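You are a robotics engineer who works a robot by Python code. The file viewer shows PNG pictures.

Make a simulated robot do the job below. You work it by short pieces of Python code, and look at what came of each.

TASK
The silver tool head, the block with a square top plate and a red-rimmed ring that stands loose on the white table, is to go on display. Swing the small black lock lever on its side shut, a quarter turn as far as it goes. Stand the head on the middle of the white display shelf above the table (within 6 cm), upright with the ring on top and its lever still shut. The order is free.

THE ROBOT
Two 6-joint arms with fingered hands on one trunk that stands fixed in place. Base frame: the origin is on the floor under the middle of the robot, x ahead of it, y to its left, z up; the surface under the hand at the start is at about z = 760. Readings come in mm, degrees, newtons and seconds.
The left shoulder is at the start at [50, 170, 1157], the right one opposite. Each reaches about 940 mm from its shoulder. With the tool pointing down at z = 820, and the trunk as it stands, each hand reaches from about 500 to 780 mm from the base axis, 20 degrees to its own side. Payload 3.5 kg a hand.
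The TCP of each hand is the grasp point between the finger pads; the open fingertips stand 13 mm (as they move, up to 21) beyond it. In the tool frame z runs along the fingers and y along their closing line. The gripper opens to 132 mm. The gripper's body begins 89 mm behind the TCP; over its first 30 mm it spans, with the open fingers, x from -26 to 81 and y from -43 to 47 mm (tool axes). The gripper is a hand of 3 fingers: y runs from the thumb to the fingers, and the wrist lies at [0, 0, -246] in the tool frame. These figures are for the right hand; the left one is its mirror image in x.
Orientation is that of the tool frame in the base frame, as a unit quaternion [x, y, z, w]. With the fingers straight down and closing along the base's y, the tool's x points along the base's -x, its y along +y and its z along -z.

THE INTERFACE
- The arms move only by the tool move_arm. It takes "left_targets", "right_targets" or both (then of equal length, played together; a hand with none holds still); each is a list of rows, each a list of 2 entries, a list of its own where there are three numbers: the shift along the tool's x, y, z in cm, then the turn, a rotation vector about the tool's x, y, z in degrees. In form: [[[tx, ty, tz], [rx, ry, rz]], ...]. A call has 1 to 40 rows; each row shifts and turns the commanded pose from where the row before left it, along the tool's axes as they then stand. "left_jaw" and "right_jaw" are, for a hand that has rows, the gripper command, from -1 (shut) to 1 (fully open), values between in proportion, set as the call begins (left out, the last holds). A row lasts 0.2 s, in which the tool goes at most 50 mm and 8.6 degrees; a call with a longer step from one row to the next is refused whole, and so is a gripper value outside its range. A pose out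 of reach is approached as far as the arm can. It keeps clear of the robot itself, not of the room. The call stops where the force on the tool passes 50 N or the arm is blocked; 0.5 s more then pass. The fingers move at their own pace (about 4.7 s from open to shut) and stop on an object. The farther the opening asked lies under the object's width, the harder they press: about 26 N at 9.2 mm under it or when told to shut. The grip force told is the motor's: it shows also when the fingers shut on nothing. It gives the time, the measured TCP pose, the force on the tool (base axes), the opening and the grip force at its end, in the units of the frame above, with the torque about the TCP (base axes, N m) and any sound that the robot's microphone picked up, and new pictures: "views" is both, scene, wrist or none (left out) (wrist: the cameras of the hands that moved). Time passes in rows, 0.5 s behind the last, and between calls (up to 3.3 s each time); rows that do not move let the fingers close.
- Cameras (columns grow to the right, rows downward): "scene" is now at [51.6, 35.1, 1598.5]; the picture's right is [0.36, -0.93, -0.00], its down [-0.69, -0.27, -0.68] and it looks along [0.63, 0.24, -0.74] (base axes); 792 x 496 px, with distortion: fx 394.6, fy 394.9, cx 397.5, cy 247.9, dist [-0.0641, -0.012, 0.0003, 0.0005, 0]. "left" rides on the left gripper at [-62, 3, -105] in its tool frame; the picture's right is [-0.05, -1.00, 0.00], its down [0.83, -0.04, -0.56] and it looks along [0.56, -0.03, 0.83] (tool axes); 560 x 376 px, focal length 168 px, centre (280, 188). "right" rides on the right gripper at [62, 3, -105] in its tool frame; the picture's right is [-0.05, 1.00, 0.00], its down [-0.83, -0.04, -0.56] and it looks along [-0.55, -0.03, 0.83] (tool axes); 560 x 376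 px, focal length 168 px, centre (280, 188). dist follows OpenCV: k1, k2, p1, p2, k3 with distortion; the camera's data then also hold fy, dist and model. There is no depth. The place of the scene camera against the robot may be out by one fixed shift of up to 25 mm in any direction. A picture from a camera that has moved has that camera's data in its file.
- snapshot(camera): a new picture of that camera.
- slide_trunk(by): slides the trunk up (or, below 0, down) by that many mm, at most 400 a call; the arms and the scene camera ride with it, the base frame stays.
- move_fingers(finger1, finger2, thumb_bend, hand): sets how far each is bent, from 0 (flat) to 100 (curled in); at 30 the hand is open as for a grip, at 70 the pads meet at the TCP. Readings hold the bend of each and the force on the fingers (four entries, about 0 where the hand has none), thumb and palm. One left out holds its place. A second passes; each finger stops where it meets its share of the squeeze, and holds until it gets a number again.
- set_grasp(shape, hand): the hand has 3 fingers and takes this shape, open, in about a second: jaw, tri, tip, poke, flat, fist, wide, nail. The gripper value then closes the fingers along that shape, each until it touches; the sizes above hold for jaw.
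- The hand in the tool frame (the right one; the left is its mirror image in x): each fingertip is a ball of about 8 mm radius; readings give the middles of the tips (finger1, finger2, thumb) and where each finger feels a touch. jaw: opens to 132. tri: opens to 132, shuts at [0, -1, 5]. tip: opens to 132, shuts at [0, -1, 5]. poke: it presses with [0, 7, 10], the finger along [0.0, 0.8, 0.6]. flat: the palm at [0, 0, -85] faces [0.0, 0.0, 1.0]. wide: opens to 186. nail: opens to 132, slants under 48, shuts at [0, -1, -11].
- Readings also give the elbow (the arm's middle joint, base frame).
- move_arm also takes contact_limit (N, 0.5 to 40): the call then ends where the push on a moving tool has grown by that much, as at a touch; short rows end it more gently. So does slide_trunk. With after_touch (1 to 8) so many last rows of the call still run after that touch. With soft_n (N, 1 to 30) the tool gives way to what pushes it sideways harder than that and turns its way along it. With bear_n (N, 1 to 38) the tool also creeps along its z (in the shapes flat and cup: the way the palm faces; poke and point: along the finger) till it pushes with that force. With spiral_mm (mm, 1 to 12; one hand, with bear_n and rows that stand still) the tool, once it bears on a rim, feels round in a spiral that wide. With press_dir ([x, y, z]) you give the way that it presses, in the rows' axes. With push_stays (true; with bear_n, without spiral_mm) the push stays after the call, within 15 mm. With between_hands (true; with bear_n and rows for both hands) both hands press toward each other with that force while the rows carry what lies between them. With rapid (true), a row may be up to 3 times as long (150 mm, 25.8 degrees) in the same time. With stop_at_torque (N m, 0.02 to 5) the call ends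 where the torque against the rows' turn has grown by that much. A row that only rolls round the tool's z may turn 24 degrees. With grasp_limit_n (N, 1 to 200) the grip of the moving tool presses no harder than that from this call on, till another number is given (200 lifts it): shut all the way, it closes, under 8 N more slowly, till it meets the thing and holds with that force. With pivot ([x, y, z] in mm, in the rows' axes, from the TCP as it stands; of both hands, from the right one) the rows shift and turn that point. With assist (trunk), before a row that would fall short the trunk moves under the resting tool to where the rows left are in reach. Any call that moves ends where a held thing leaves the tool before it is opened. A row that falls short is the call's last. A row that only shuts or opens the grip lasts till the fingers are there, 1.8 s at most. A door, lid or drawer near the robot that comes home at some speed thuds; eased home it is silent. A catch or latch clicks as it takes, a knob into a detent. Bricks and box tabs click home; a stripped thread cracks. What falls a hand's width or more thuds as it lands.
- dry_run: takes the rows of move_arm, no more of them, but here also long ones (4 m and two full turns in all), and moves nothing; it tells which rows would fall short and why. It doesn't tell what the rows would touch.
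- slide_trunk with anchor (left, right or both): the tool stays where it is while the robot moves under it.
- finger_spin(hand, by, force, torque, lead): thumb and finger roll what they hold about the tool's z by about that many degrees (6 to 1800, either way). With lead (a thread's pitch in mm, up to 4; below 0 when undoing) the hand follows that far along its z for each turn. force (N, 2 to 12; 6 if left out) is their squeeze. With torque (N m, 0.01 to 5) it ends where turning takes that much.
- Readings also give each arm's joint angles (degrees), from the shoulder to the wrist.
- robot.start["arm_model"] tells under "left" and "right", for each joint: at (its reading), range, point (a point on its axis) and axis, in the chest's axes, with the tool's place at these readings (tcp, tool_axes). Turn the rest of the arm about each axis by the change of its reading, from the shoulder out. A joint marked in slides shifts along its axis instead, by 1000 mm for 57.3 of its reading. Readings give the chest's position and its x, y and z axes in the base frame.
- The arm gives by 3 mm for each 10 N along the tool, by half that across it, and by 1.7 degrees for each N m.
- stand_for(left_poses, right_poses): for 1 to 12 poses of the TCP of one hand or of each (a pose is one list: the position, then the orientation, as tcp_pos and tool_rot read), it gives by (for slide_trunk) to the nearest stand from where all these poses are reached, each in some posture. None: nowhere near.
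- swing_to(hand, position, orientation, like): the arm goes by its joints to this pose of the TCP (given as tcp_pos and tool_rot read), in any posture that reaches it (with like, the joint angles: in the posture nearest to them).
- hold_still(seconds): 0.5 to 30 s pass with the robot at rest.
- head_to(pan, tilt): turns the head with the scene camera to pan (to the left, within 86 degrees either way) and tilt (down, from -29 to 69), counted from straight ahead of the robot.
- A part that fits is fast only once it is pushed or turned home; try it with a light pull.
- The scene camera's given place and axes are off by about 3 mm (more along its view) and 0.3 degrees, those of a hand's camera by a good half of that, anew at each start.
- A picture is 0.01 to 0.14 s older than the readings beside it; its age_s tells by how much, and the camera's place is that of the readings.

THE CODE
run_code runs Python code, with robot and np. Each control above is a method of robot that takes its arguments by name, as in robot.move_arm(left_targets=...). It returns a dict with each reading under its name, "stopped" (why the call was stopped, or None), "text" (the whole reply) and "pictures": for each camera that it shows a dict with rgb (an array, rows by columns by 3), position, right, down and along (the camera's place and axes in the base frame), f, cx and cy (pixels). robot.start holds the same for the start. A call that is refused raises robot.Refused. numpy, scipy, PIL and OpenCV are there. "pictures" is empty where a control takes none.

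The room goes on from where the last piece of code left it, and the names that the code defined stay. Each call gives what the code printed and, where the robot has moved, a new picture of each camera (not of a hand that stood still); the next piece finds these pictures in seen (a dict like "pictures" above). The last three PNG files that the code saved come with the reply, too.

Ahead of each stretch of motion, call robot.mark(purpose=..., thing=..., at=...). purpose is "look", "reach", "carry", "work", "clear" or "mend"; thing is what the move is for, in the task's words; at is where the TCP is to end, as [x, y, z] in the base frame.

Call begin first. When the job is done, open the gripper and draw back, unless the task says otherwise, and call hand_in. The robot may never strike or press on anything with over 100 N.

Request:
begin()

```text
The code runs in /workdir/runs/start0.
clock: 0.0
left_tcp_pos: [644.7, 386.7, 1117.0]
left_tool_rot: [0.0, 1.0, 0.0, 0.0]
left_wrist_force: [0.2, 0.1, 0.0]
left_ft_torque: [0.02, 0.0, -0.01]
left_grip_width: 132.0
left_finger_force: 0.1
left_shape: jaw
left_bend: [30.0, 30.0, 30.0]
left_finger forces: [0.0, 0.0, 0.1, 0.0, 0.0, 0.0]
left_fingertips: [[-11.4, 74.2, 4.6], [11.5, 73.9, 5.1], [0.5, -74.9, 3.7]]
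left_joint angles: [20.1, 108.3, 0.0, 14.1, 0.0, -108.2, 69.9]
left_elbow: [553.7, 355.4, 1333.5]
right_tcp_pos: [683.9, -170.7, 1077.9]
right_tool_rot: [0.0, 1.0, -0.001, -0.001]
right_wrist_force: [-0.1, 0.5, -1.0]
right_ft_torque: [0.0, -0.04, 0.01]
right_grip_width: 132.0
right_finger_force: 0.0
right_shape: jaw
right_bend: [30.0, 30.0, 30.0]
right_finger forces: [0.0, 0.1, 0.0, 0.0, 0.0, 0.1]
right_fingertips: [[12.1, 73.7, 5.2], [-11.9, 73.4, 5.2], [-0.8, -74.9, 3.6]]
right_joint angles: [0.0, 105.0, 0.0, 13.4, 0.0, -105.0, -90.0]
right_elbow: [584.8, -167.1, 1302.9]
trunk travel left (down, up): [-642.0, 68.0]
chest position: [1.3, 1.4, 1156.3]
chest axes: [[1.0, 0.0, -0.0012], [0.0, 1.0, -0.0003], [0.0012, 0.0003, 1.0]]
head pan, tilt: [21.1, 47.4]
at 0 s; pictures: scene, right, left
```

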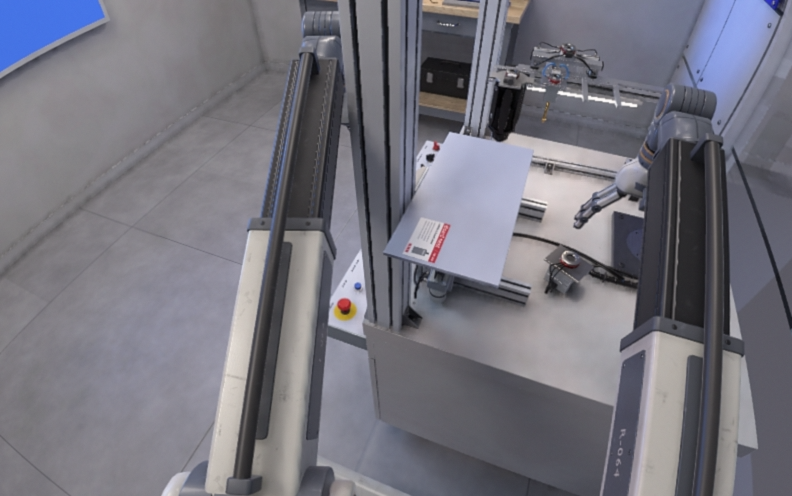

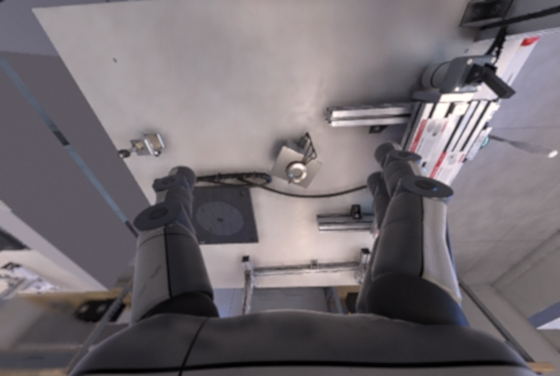

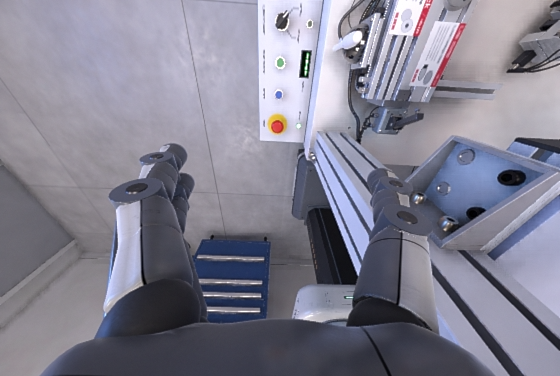

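```python
from PIL import Image
import cv2, json
S=robot.start
print(S.keys())
for k,p in S['pictures'].items():
    print(k,{a:(b if a!='rgb' else b.shape) for a,b in p.items()})
print(S['arm_model'])
def crop(p,box,s,name):
    im=Image.fromarray(p['rgb']).crop(box)
    im=im.resize((im.width*s,im.height*s),Image.BICUBIC); im.save(name)
crop(S['pictures']['scene'],(520,225,620,310),10,'a.png')
crop(S['pictures']['right'],(255,115,345,200),10,'b.png')
crop(S['pictures']['scene'],(340,0,700,340),3,'c.png')
```

```text
dict_keys(['stopped', 'text', 'clock', 'left_tcp_pos', 'left_tool_rot', 'left_wrist_force', 'left_ft_torque', 'left_grip_width', 'left_finger_force', 'left_shape', 'left_bend', 'left_finger forces', 'left_fingertips', 'left_joint angles', 'left_elbow', 'right_tcp_pos', 'right_tool_rot', 'right_wrist_force', 'right_ft_torque', 'right_grip_width', 'right_finger_force', 'right_shape', 'right_bend', 'right_finger forces', 'right_fingertips', 'right_joint angles', 'right_elbow', 'trunk travel left (down, up)', 'chest position', 'chest axes', 'head pan, tilt', 'pictures', 'arm_model'])
scene {'position': array([  51.6,   35.1, 1598.5]), 'right': array([ 3.595e-01, -9.331e-01, -2.000e-04]), 'down': array([-0.688 , -0.265 , -0.6756]), 'along': array([ 0.6304,  0.243 , -0.7372]), 'f': 394.6, 'cx': 397.5, 'cy': 247.9, 'fy': 394.9, 'dist': array([-0.0641, -0.012 ,  0.0003,  0.0005,  0.    ]), 'model': 'radial', 'age_s': 0.048, 'rgb': (496, 792, 3)}
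right {'position': array([ 622.1, -165.5, 1183.9]), 'right': array([ 5.280e-02,  9.986e-01, -3.000e-04]), 'down': array([ 0.8315, -0.0438,  0.5539]), 'along': array([ 0.5531, -0.0295, -0.8326]), 'f': 167.6, 'cx': 280.0, 'cy': 188.0, 'age_s': 0.052, 'rgb': (376, 560, 3)}
left {'position': array([ 707. ,  390.4, 1221.8]), 'right': array([ 5.130e-02, -9.986e-01,  8.000e-04]), 'down': array([-0.8305, -0.0422,  0.5553]), 'along': array([-0.5545, -0.0291, -0.8316]), 'f': 167.6, 'cx': 280.0, 'cy': 188.0, 'age_s': 0.043, 'rgb': (376, 560, 3)}
{'left': {'at': [20.06, 108.25, 0.0, 14.08, 0.01, -108.24, 69.95], 'range': [[-107.0, 107.0], [38.0, 138.0], [0.0, 0.0], [0.0, 16.0], [-164.0, 164.0], [-115.0, 115.0], [-172.0, 172.0]], 'point': [[48.8, 169.7, -129.1], [48.6, 169.7, 0.9], [316.1, 267.4, 95.2], [553.2, 353.9, 178.7], [553.2, 353.9, 178.7], [642.3, 386.5, 210.2], [642.4, 386.5, 145.2]], 'axis': [[-0.0012, -0.0003, 1.0], [0.343, -0.9393, 0.0001], [0.0, 0.0, 0.0], [0.8917, 0.3257, 0.3144], [-0.8917, -0.3257, -0.3144], [0.343, -0.9393, 0.0003], [-0.0015, -0.0002, 1.0]], 'slides': [False, False, False, True, False, False, False], 'tcp': [642.7, 386.6, -36.2], 'tool_axes': [[-1.0, -0.0001, -0.0015], [-0.0001, 1.0, 0.0002], [0.0015, 0.0002, -1.0]]}, 'right': {'at': [0.0, 105.0, 0.0, 13.45, 0.0, -105.0, -90.0], 'range': [[-107.0, 107.0], [38.0, 138.0], [0.0, 0.0], [0.0, 16.0], [-164.0, 164.0], [-115.0, 115.0], [-172.0, 172.0]], 'point': [[48.8, -170.3, -129.2], [48.6, -170.3, 0.8], [338.3, -170.4, 78.7], [584.3, -170.4, 145.0], [584.3, -170.4, 145.0], [680.8, -170.4, 171.0], [680.9, -170.4, 106.0]], 'axis': [[0.0012, 0.0003, -1.0], [0.0, -1.0, -0.0003], [0.0, 0.0, 0.0], [0.9656, -0.0001, 0.26], [0.9656, -0.0001, 0.26], [0.0, -1.0, -0.0002], [0.0012, 0.0002, -1.0]], 'slides': [False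, False, False, True, False, False, False], 'tcp': [681.1, -170.3, -75.4], 'tool_axes': [[-1.0, 0.0001, -0.0012], [0.0001, 1.0, 0.0002], [0.0012, 0.0002, -1.0]]}}
at 0 s; pictures: a.png, b.png, c.png
```

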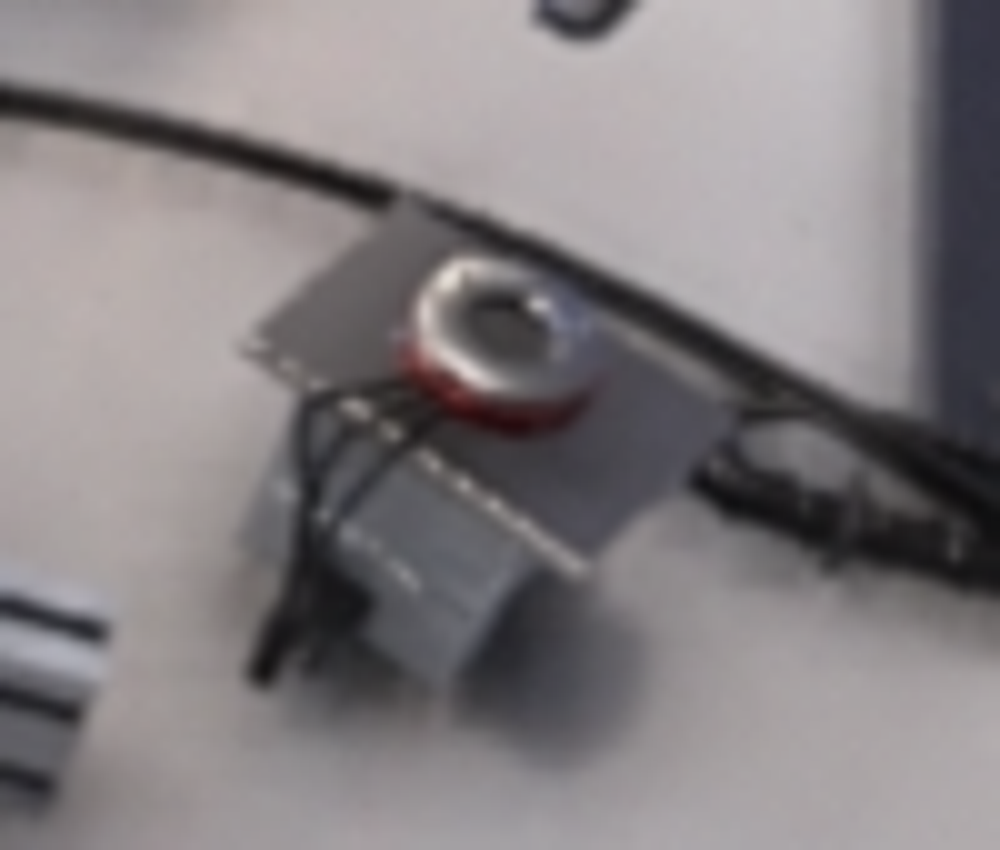

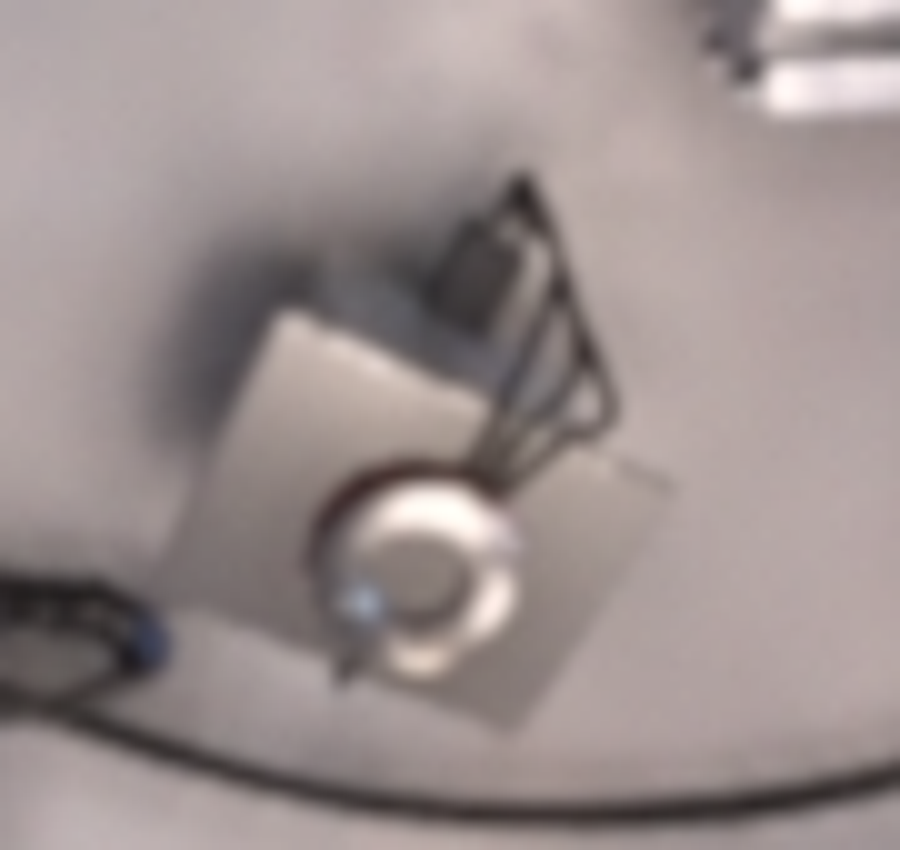

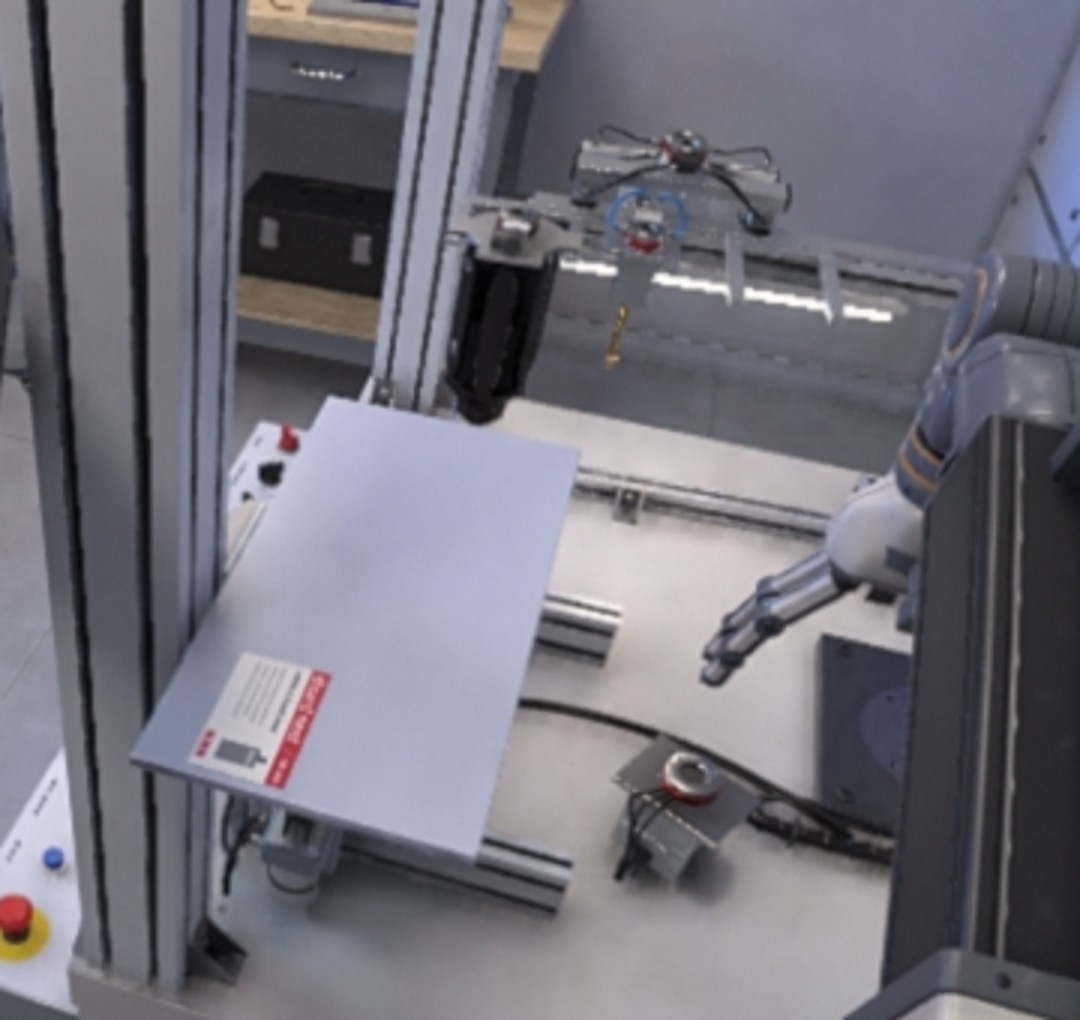

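```python
from scipy.spatial.transform import Rotation as Rot
def ray(p,u,v):
    if 'dist' in p and p['dist'] is not None:
        K=np.array([[p['f'],0,p['cx']],[0,p.get('fy',p['f']),p['cy']],[0,0,1]])
        x,y=cv2.undistortPoints(np.array([[[u,v]]],float),K,np.array(p['dist']))[0,0]
    else:
        x=(u-p['cx'])/p['f']; y=(v-p['cy'])/p['f']
    d=np.array(p['along'])+x*np.array(p['right'])+y*np.array(p['down'])
    return np.array(p['position'],float),d/np.linalg.norm(d)
def proj(p,X):
    X=np.atleast_2d(np.array(X,float))-p['position']
    c=np.stack([X@p['right'],X@p['down'],X@p['along']],1)
    if 'dist' in p and p['dist'] is not None:
        K=np.array([[p['f'],0,p['cx']],[0,p.get('fy',p['f']),p['cy']],[0,0,1]])
        return cv2.projectPoints(c,np.zeros(3),np.zeros(3),K,np.array(p['dist']))[0][:,0]
    return np.stack([p['cx']+p['f']*c[:,0]/c[:,2],p['cy']+p['f']*c[:,1]/c[:,2]],1)
def tri(*rs):
    A=np.zeros((3,3));b=np.zeros(3)
    for o,d in rs:
        M=np.eye(3)-np.outer(d,d);A+=M;b+=M@o
    X=np.linalg.solve(A,b)
    return X,[float(np.linalg.norm(np.cross(X-o,d))) for o,d in rs]
def onz(r,z):
    o,d=r; return o+d*(z-o[2])/d[2]
def c2p(org,s,uv): return (org[0]+(uv[0]+.5)/s-.5, org[1]+(uv[1]+.5)/s-.5)
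P0=S['pictures']
np.set_printoptions(precision=1,suppress=True)
pairs={'NL':((243,347),(678,490)),'NR':((588,575),(283,312)),'FL':((405,195),(515,735)),'FR':((735,405),(155,590)),'ring':((502,325),(420,572)),'cableend':((262,680),(520,180)),'footNR':((443,705),(330,240))}
for k,(a,b) in pairs.items():
    print(k,*tri(ray(P0['scene'],*c2p((520,225),10,a)),ray(P0['right'],*c2p((255,115),10,b))))
for z in (950,1000,1050):
  print(z,[onz(ray(P0['scene'],*c2p((340,0),3,a)),z) for a in [(131,760),(476,857),(580,450),(329,396)]])
crop(P0['right'],(300,0,560,260),4,'a.png')
crop(P0['left'],(300,0,560,260),4,'b.png')
```

```text
NL [787.6 -79.3 848.2] [2.4927879612800736, 2.492787961280017]
NR [ 738.8 -165.3  855.5] [0.8233199440087319, 0.8233199440087292]
FL [ 847.6 -112.8  855.2] [4.222431743101557, 4.222431743101348]
FR [ 795.  -194.2  867.4] [2.0359851282535426, 2.0359851282538295]
ring [ 791.8 -136.6  874.2] [3.9829804879202197, 3.9829804879202495]
cableend [ 735.1 -107.5  787.7] [2.461953713700496, 2.461953713700387]
footNR [ 747.3 -152.6  784.3] [1.6914067141568239, 1.6914067141569153]
950 [array([580.7, 272.5, 950. ]), array([583.3,  17.5, 950. ]), array([1113.4,   18.5,  950. ]), array([1116.7,  274.4,  950. ])]
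1000 [array([ 539.9,  254.2, 1000. ]), array([ 542.3,   18.9, 1000. ]), array([1031.5,   19.8, 1000. ]), array([1034.5,  256. , 1000. ])]
1050 [array([ 499.1,  235.9, 1050. ]), array([ 501.3,   20.2, 1050. ]), array([ 949.7,   21.1, 1050. ]), array([ 952.4,  237.5, 1050. ])]
at 0 s; pictures: a.png, b.png
```

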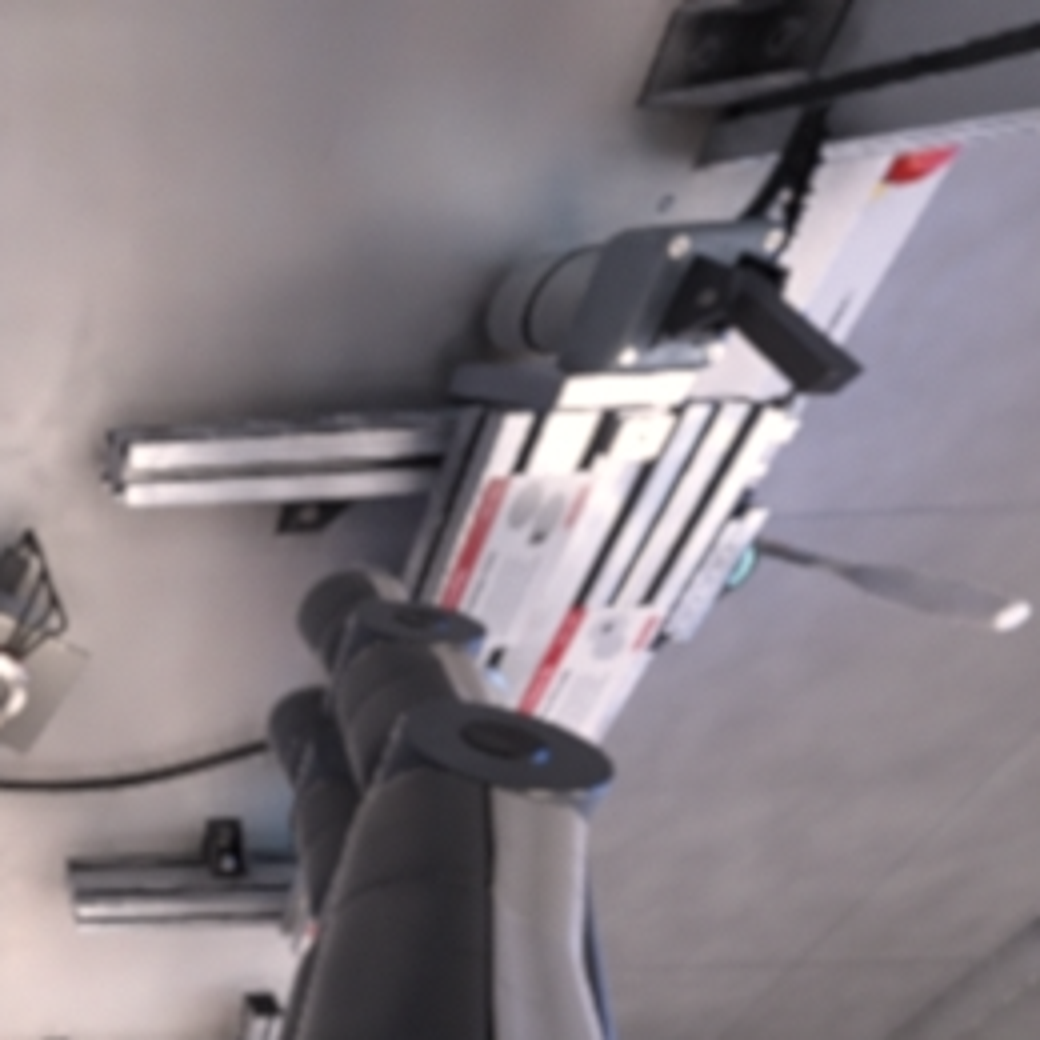

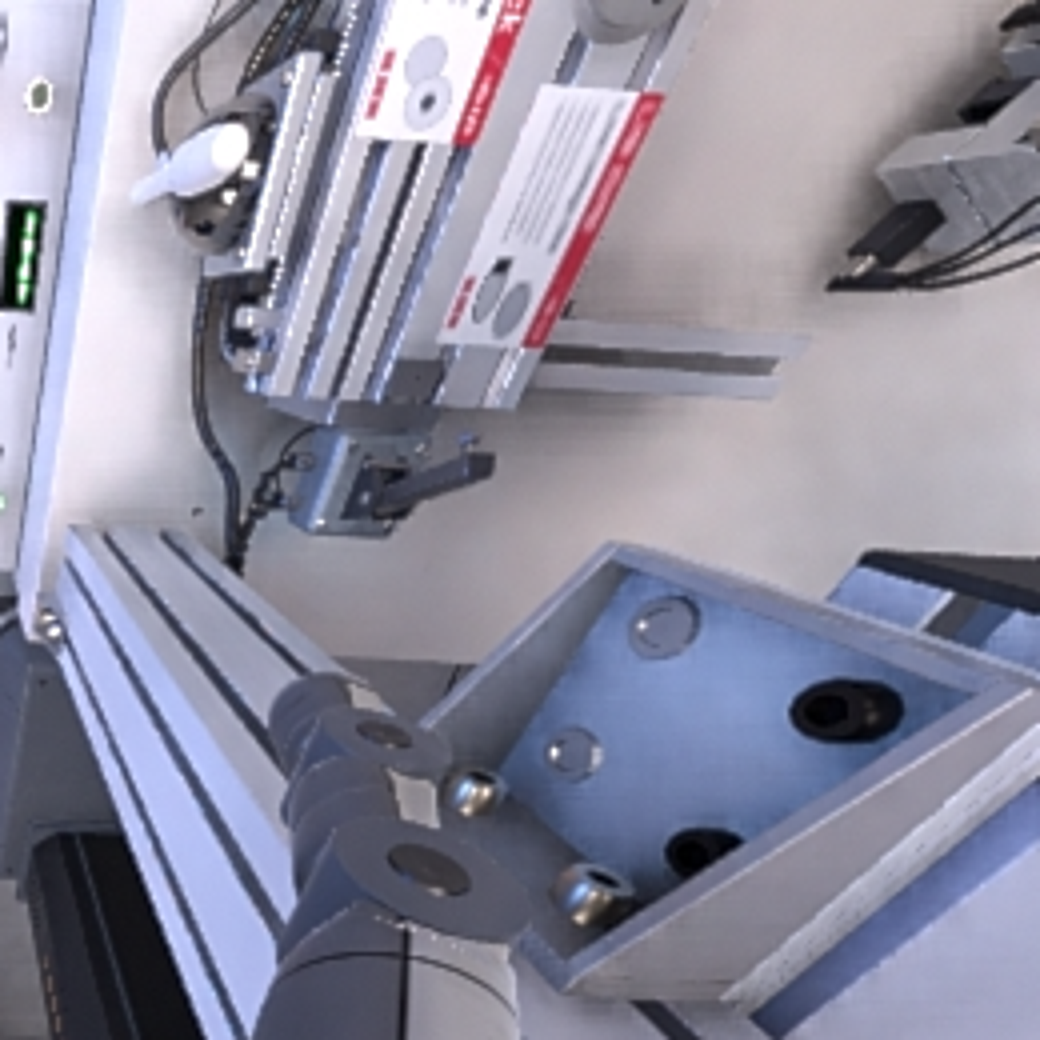

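```python
crop(P0['left'],(480,0,560,90),11,'a.png')
crop(P0['left'],(280,100,560,376),4,'b.png')
crop(P0['scene'],(320,170,540,350),5,'c.png')
print(proj(P0['left'],[[787.6,-79.3,848.2],[735.1,-107.5,787.7],[791.8,-136.6,874.2]]))
```

```text
[[563.4  35.4]
 [512.   74.7]
 [625.3  30.9]]
at 0 s; pictures: a.png, b.png, c.png
```

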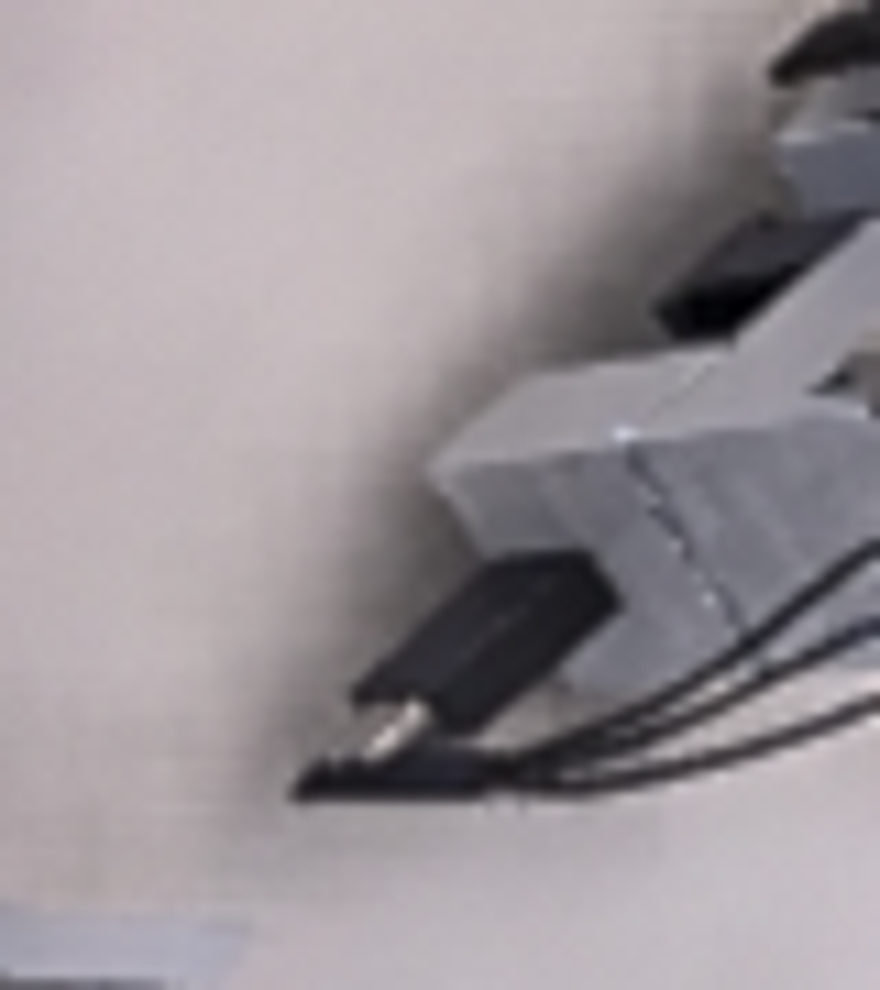

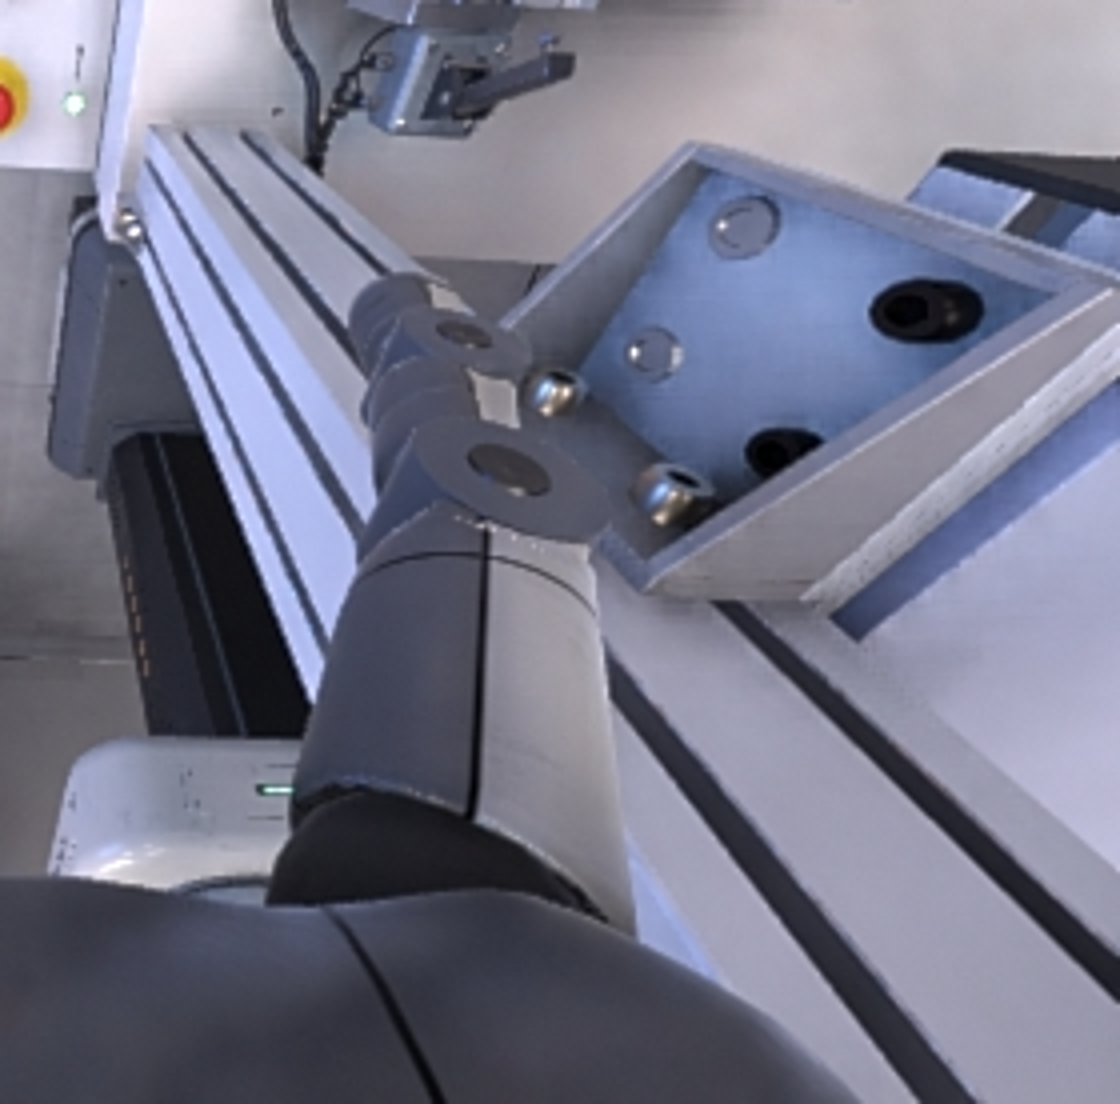

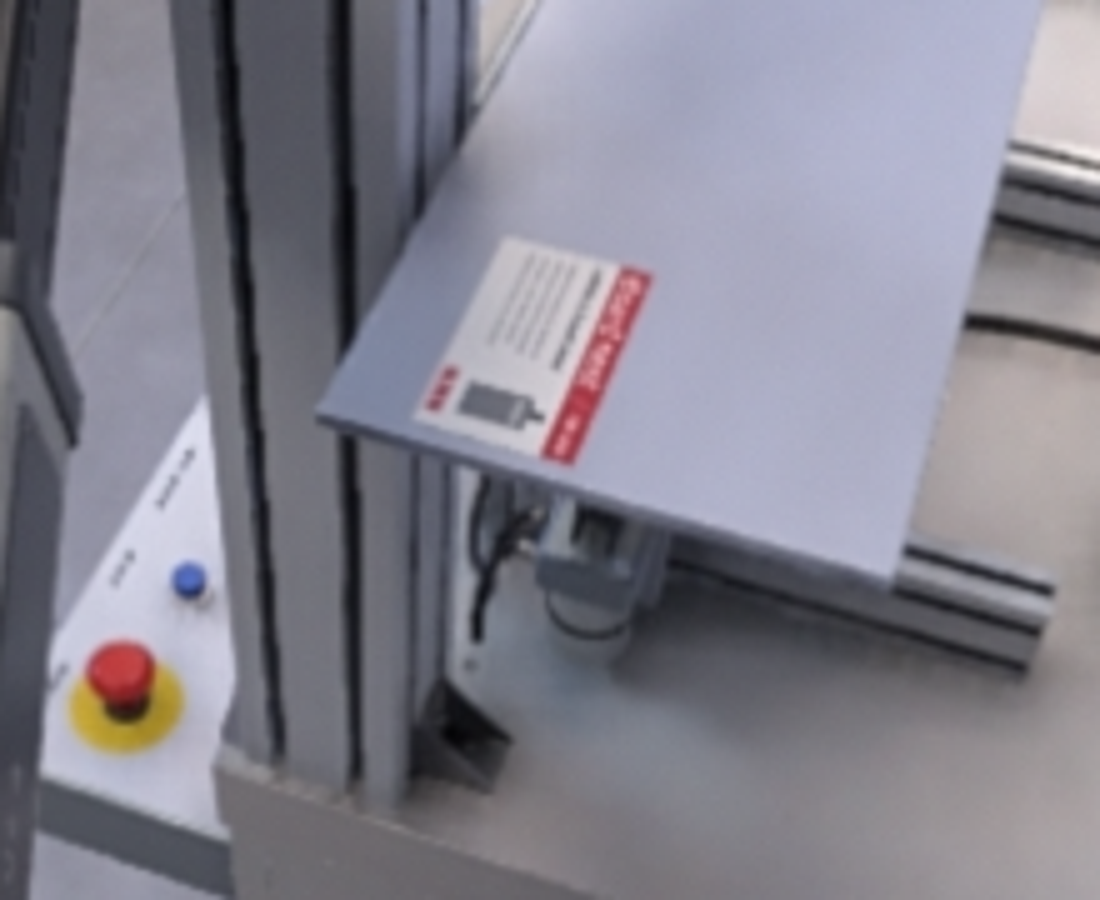

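```python
def plane(p,a,b):
    o,d1=ray(p,*a);_,d2=ray(p,*b);n=np.cross(d1,d2);n/=np.linalg.norm(n);return n,n@o
ps=plane(P0['scene'],c2p((340,0),3,(131,760)),c2p((340,0),3,(329,396)))
for e in [((865,635),(1120,455)),((830,615),(1120,380))]:
    for q in e:
        o,d=ray(P0['left'],*c2p((280,100),4,q)); t=(ps[1]-ps[0]@o)/(ps[0]@d); print(q,o+t*d)
for q in [(218,750),(400,810),(445,690)]:
    print('post',onz(ray(P0['scene'],*c2p((320,170),5,q)),760))
for q in [(150,128),(285,135)]:
    print('postL',onz(ray(P0['left'],*c2p((280,100),4,q)),760))
# estop, blue button, hole, profile end
print(tri(ray(P0['scene'],*c2p((320,170),5,(120,665))),ray(P0['left'],277,126.5)))
print(tri(ray(P0['scene'],*c2p((320,170),5,(188,578))),ray(P0['left'],279,94.5)))
print('hole',tri(ray(P0['scene'],*c2p((320,170),5,(470,665))),ray(P0['left'],*c2p((280,100),4,(277,111))),ray(P0['right'],*c2p((300,0),4,(665,203)))))
print('hole LR',tri(ray(P0['left'],*c2p((280,100),4,(277,111))),ray(P0['right'],*c2p((300,0),4,(665,203)))))
print('cable end LR',tri(ray(P0['left'],*c2p((480,0),11,(295,795))),ray(P0['right'],*c2p((255,115),10,(520,175)))))
print('white lever LR',tri(ray(P0['left'],*c2p((300,0),4,(228,147))),ray(P0['right'],*c2p((300,0),4,(1012,615)))))
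for z in (1180,1200,1220):
  print(z,[onz(ray(P0['scene'],*c2p((340,0),3,a)),z) for a in [(131,760),(476,857),(580,450),(329,396)]])
```

```text
(865, 635) [ 590.   204.2 1138.3]
(1120, 455) [ 641.8  203.8 1139.9]
(830, 615) [ 589.5  206.  1133.3]
(1120, 380) [ 652.5  206.  1133.9]
post [513.5 304.2 760. ]
post [514.4 208.1 760. ]
post [587.3 211.5 760. ]
postL [587.4 283.3 760. ]
postL [587.4 190.7 760. ]
(array([579. , 394.8, 697.7]), [2.5099647189881713, 2.509964718988143])
(array([661.8, 393.3, 675.8]), [3.0662829810285186, 3.0662829810286385])
hole (array([601.9, 201.9, 762.6]), [3.0886698837117095, 1.460102586108426, 3.8254010608512674])
hole LR (array([600.7, 200.7, 759.9]), [2.0231414132421732, 2.0231414132422856])
cable end LR (array([ 738.8, -107.7,  772.2]), [1.754532031431918, 1.7545320314315898])
white lever LR (array([755.9, 288.2, 916.1]), [1.6155189069898361, 1.6155189069896712])
1180 [array([ 393.1,  188.3, 1180. ]), array([ 394.7,   23.8, 1180. ]), array([ 736.8,   24.4, 1180. ]), array([ 738.9,  189.6, 1180. ])]
1200 [array([ 376.7,  181. , 1200. ]), array([ 378.3,   24.3, 1200. ]), array([ 704.1,   24.9, 1200. ]), array([ 706.1,  182.2, 1200. ])]
1220 [array([ 360.4,  173.7, 1220. ]), array([ 361.9,   24.8, 1220. ]), array([ 671.3,   25.4, 1220. ]), array([ 673.2,  174.8, 1220. ])]
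at 0 s; pictures: none, as the robot has not moved
```

```python
crop(P0['right'],(480,280,560,376),8,'a.png')
for q in [(775,75),(830,15),(660,305),(765,218),(780,145),(430,472),(530,372),(625,435),(735,345),(565,685),(355,690),(490,560),(585,553),(620,600)]:
    r=ray(P0['left'],*c2p((480,0),11,q)); print(q,[onz(r,z) for z in (760,780,800,820)])
r=ray(P0['right'],*c2p((255,115),10,(342,680)));print([onz(r,z) for z in (760,780,800,820,840,860)])
r=robot.snapshot(camera='scene'); print(r.keys())
ims=[robot.snapshot(camera='right')['pictures']['right']['rgb'].astype(float) for i in range(6)]
m=np.mean(ims,0); print(np.std(ims,0).mean())
def sharp(img,box,s,name,amt=1.5,sig=1.2,gam=0.7):
    x0,y0,x1,y1=box
    a=cv2.resize(np.asarray(img,np.float32)[y0:y1,x0:x1],None,fx=s,fy=s,interpolation=cv2.INTER_CUBIC)
    a=a+amt*(a-cv2.GaussianBlur(a,(0,0),sig*s))
    a=255*(np.clip(a,0,255)/255)**gam
    Image.fromarray(a.astype(np.uint8)).save(name)
sharp(m,(255,115,345,205),10,'b.png')
ims=[robot.snapshot(camera='scene')['pictures']['scene']['rgb'].astype(float) for i in range(6)]
sharp(np.mean(ims,0),(520,225,620,310),10,'c.png',amt=1)
```

```text
(775, 75) [array([ 845.1, -123. ,  760. ]), array([ 839.1, -100.8,  780. ]), array([833.1, -78.5, 800. ]), array([827.1, -56.3, 820. ])]
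(830, 15) [array([ 852.5, -125.6,  760. ]), array([ 846.2, -103.3,  780. ]), array([839.9, -80.9, 800. ]), array([833.6, -58.6, 820. ])]
(660, 305) [array([ 815.9, -129.7,  760. ]), array([ 811.2, -107.2,  780. ]), array([806.5, -84.7, 800. ]), array([801.7, -62.2, 820. ])]
(765, 218) [array([ 827.8, -138.2,  760. ]), array([ 822.6, -115.3,  780. ]), array([817.4, -92.4, 800. ]), array([812.1, -69.5, 820. ])]
(780, 145) [array([ 836.9, -132.1,  760. ]), array([ 831.2, -109.4,  780. ]), array([825.6, -86.8, 800. ]), array([820. , -64.2, 820. ])]
(430, 472) [array([ 791.3, -107.1,  760. ]), array([787.7, -85.6, 780. ]), array([784. , -64.1, 800. ]), array([780.4, -42.5, 820. ])]
(530, 372) [array([ 805.9, -113.8,  760. ]), array([801.6, -92. , 780. ]), array([797.3, -70.2, 800. ]), array([793.1, -48.3, 820. ])]
(625, 435) [array([ 798.3, -139.5,  760. ]), array([ 794.4, -116.6,  780. ]), array([790.4, -93.6, 800. ]), array([786.5, -70.7, 820. ])]
(735, 345) [array([ 811.4, -148.6,  760. ]), array([ 806.9, -125.2,  780. ]), array([ 802.4, -101.9,  800. ]), array([797.9, -78.6, 820. ])]
(565, 685) [array([ 761.6, -161.6,  760. ]), array([ 759.2, -137.7,  780. ]), array([ 756.9, -113.8,  800. ]), array([754.5, -89.9, 820. ])]
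(355, 690) [array([ 758.6, -120.1,  760. ]), array([756.4, -98. , 780. ]), array([754.2, -75.9, 800. ]), array([751.9, -53.8, 820. ])]
(490, 560) [array([ 779.5, -129.8,  760. ]), array([ 776.3, -107.3,  780. ]), array([773.2, -84.7, 800. ]), array([770. , -62.2, 820. ])]
(585, 553) [array([ 781.4, -147.4,  760. ]), array([ 778.2, -124.1,  780. ]), array([ 775. , -100.8,  800. ]), array([771.7, -77.5, 820. ])]
(620, 600) [array([ 774.9, -160.6,  760. ]), array([ 772. , -136.7,  780. ]), array([ 769. , -112.9,  800. ]), array([766.1, -89. , 820. ])]
[array([ 885.6, -153.5,  760. ]), array([ 873.2, -154.1,  780. ]), array([ 860.8, -154.6,  800. ]), array([ 848.3, -155.2,  820. ]), array([ 835.9, -155.8,  840. ]), array([ 823.5, -156.3,  860. ])]
dict_keys(['stopped', 'text', 'taken', 'pictures'])
3.7752372396941998
at 0 s; pictures: a.png, b.png, c.png
```

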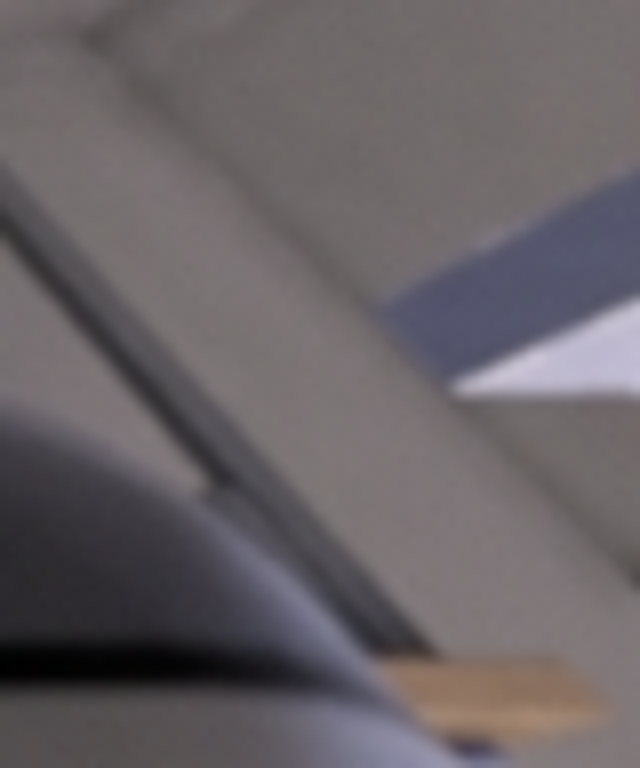

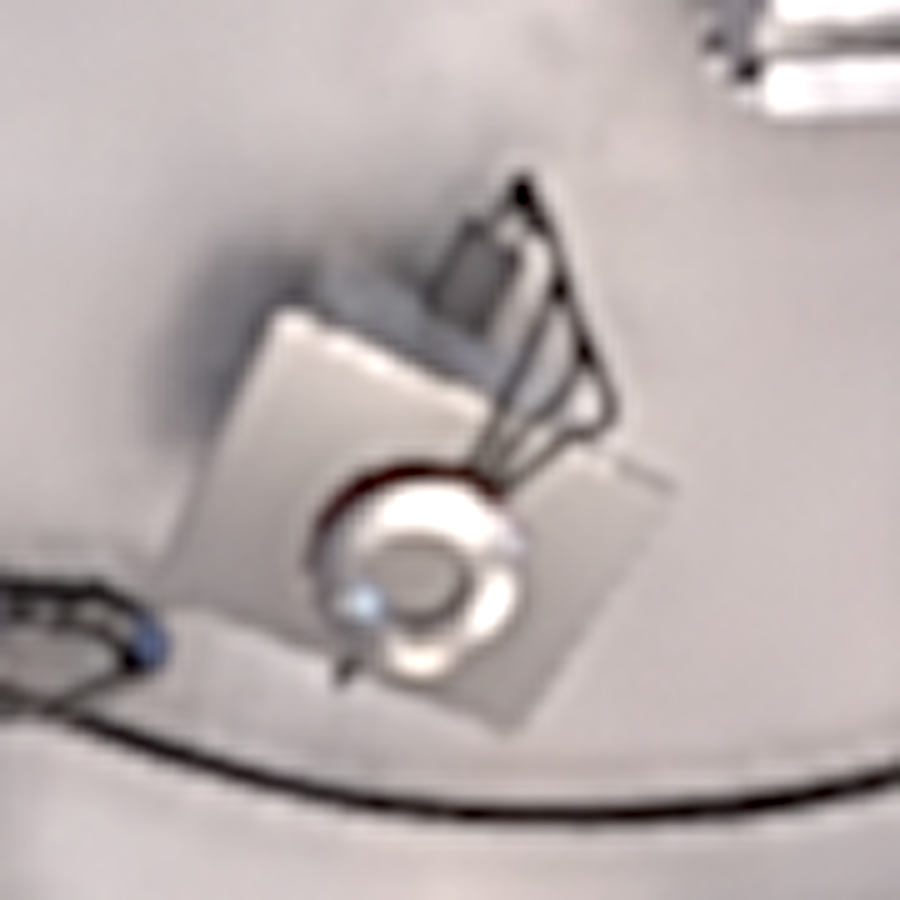

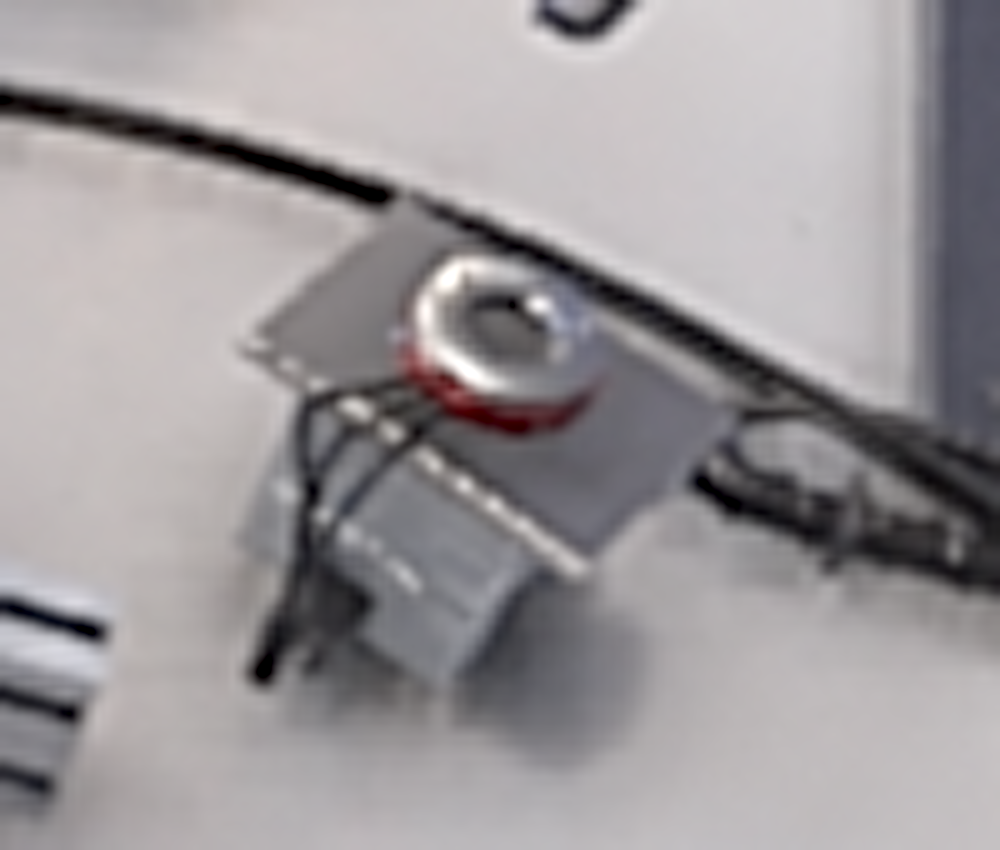

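```python
print('shelf FR',tri(ray(P0['scene'],*c2p((340,0),3,(580,450))),ray(P0['right'],*c2p((480,280),8,(450,393)))))
last=dict(S)
def upd(r):
    for k,v in r.items():
        if k!='pictures': last[k]=v
    return r
def pose(h): return np.array(last[h+'_tcp_pos'],float),Rot.from_quat(last[h+'_tool_rot'])
DOWN=Rot.from_quat([0,1,0,0])
def Rz(a): return Rot.from_euler('z',a,degrees=True)
def rows_from(poses):
    rows=[]
    for (p0,R0),(p1,R1) in zip(poses[:-1],poses[1:]):
        rows.append([(R0.inv().apply(p1-p0)/10).tolist(),np.degrees((R0.inv()*R1).as_rotvec()).tolist()])
    return rows
def line(a,b,step=35,ang=7,n=None,ease=True):
    (p0,R0),(p1,R1)=a,b; p1=np.array(p1,float)
    rv=(R0.inv()*R1).as_rotvec()
    k=1.3 if ease else 1
    if n is None: n=int(max(1,np.ceil(k*np.linalg.norm(p1-p0)/step),np.ceil(k*np.degrees(np.linalg.norm(rv))/ang)))
    t=np.linspace(0,1,n+1)
    if ease: t=0.4*t+0.6*(3*t**2-2*t**3)
    return [(p0+(p1-p0)*s,R0*Rot.from_rotvec(rv*s)) for s in t]
def show(h):
    print(h,'stopped',last['stopped'],'t',last['clock'],{k[len(h)+1:]:last[k] for k in last if k.startswith(h+'_')})
tgt=(np.array([730,-255,900.]),Rz(65)*DOWN)
rows=rows_from(line(pose('right'),tgt))
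print(robot.dry_run(right_targets=rows)['text'])
robot.mark(purpose='reach',thing='silver tool head',at=tgt[0].tolist())
r=upd(robot.move_arm(right_targets=rows,views='both')); show('right'); P1=r['pictures']
```

```text
shelf FR (array([ 798. ,   24.3, 1138.7]), [3.498544169862154, 3.498544169862043])
every row is in reach
right fingertips at the last pose, as now bent (base frame): [[657.0, -234.0, 897.0], [667.0, -212.0, 897.0], [797.0, -286.0, 898.0]]
right stopped None t 3.6 {'tcp_pos': [730.4, -253.8, 901.8], 'tool_rot': [-0.537, 0.843, -0.001, 0.002], 'wrist_force': [-0.3, 0.9, -0.5], 'ft_torque': [-0.02, 0.02, 0.01], 'grip_width': 132.0, 'finger_force': 0.0, 'shape': 'jaw', 'bend': [30.0, 30.0, 30.0], 'finger forces': [0.1, 0.1, 0.0, 0.0, 0.0, 0.0], 'fingertips': [[12.1, 73.7, 5.2], [-11.9, 73.4, 5.2], [-0.8, -74.9, 3.6]], 'joint angles': [7.1, 89.5, 0.0, 15.0, 0.0, -89.2, -162.1], 'elbow': [628.5, -242.2, 1152.9]}
at 4 s; pictures: scene, right
```

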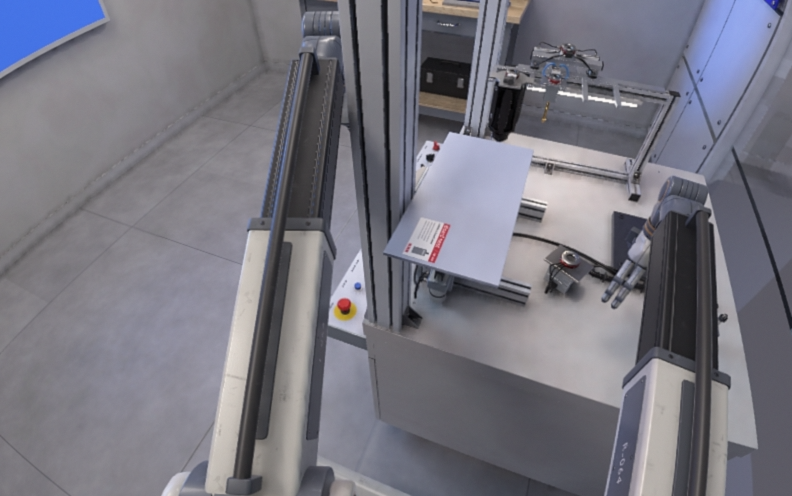

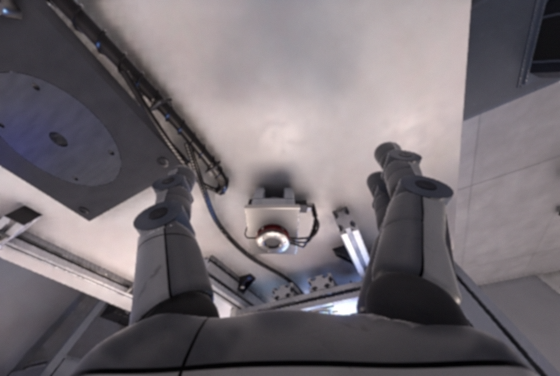

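```python
def avg(cam,n=6):
    ps=[robot.snapshot(camera=cam)['pictures'][cam] for i in range(n)]
    p=dict(ps[-1]); p['rgb']=np.mean([q['rgb'].astype(np.float32) for q in ps],0); return p
R1=avg('right')
sharp(R1['rgb'],(230,165,330,265),10,'a.png',amt=1.2,gam=0.6)
L0=avg('left')
sharp(L0['rgb'],(490,0,560,80),13,'b.png',amt=0.3,gam=0.55)
print(R1['position'])
```

```text
[ 699.9 -306.5 1007.7]
at 4 s; pictures: a.png, b.png
```

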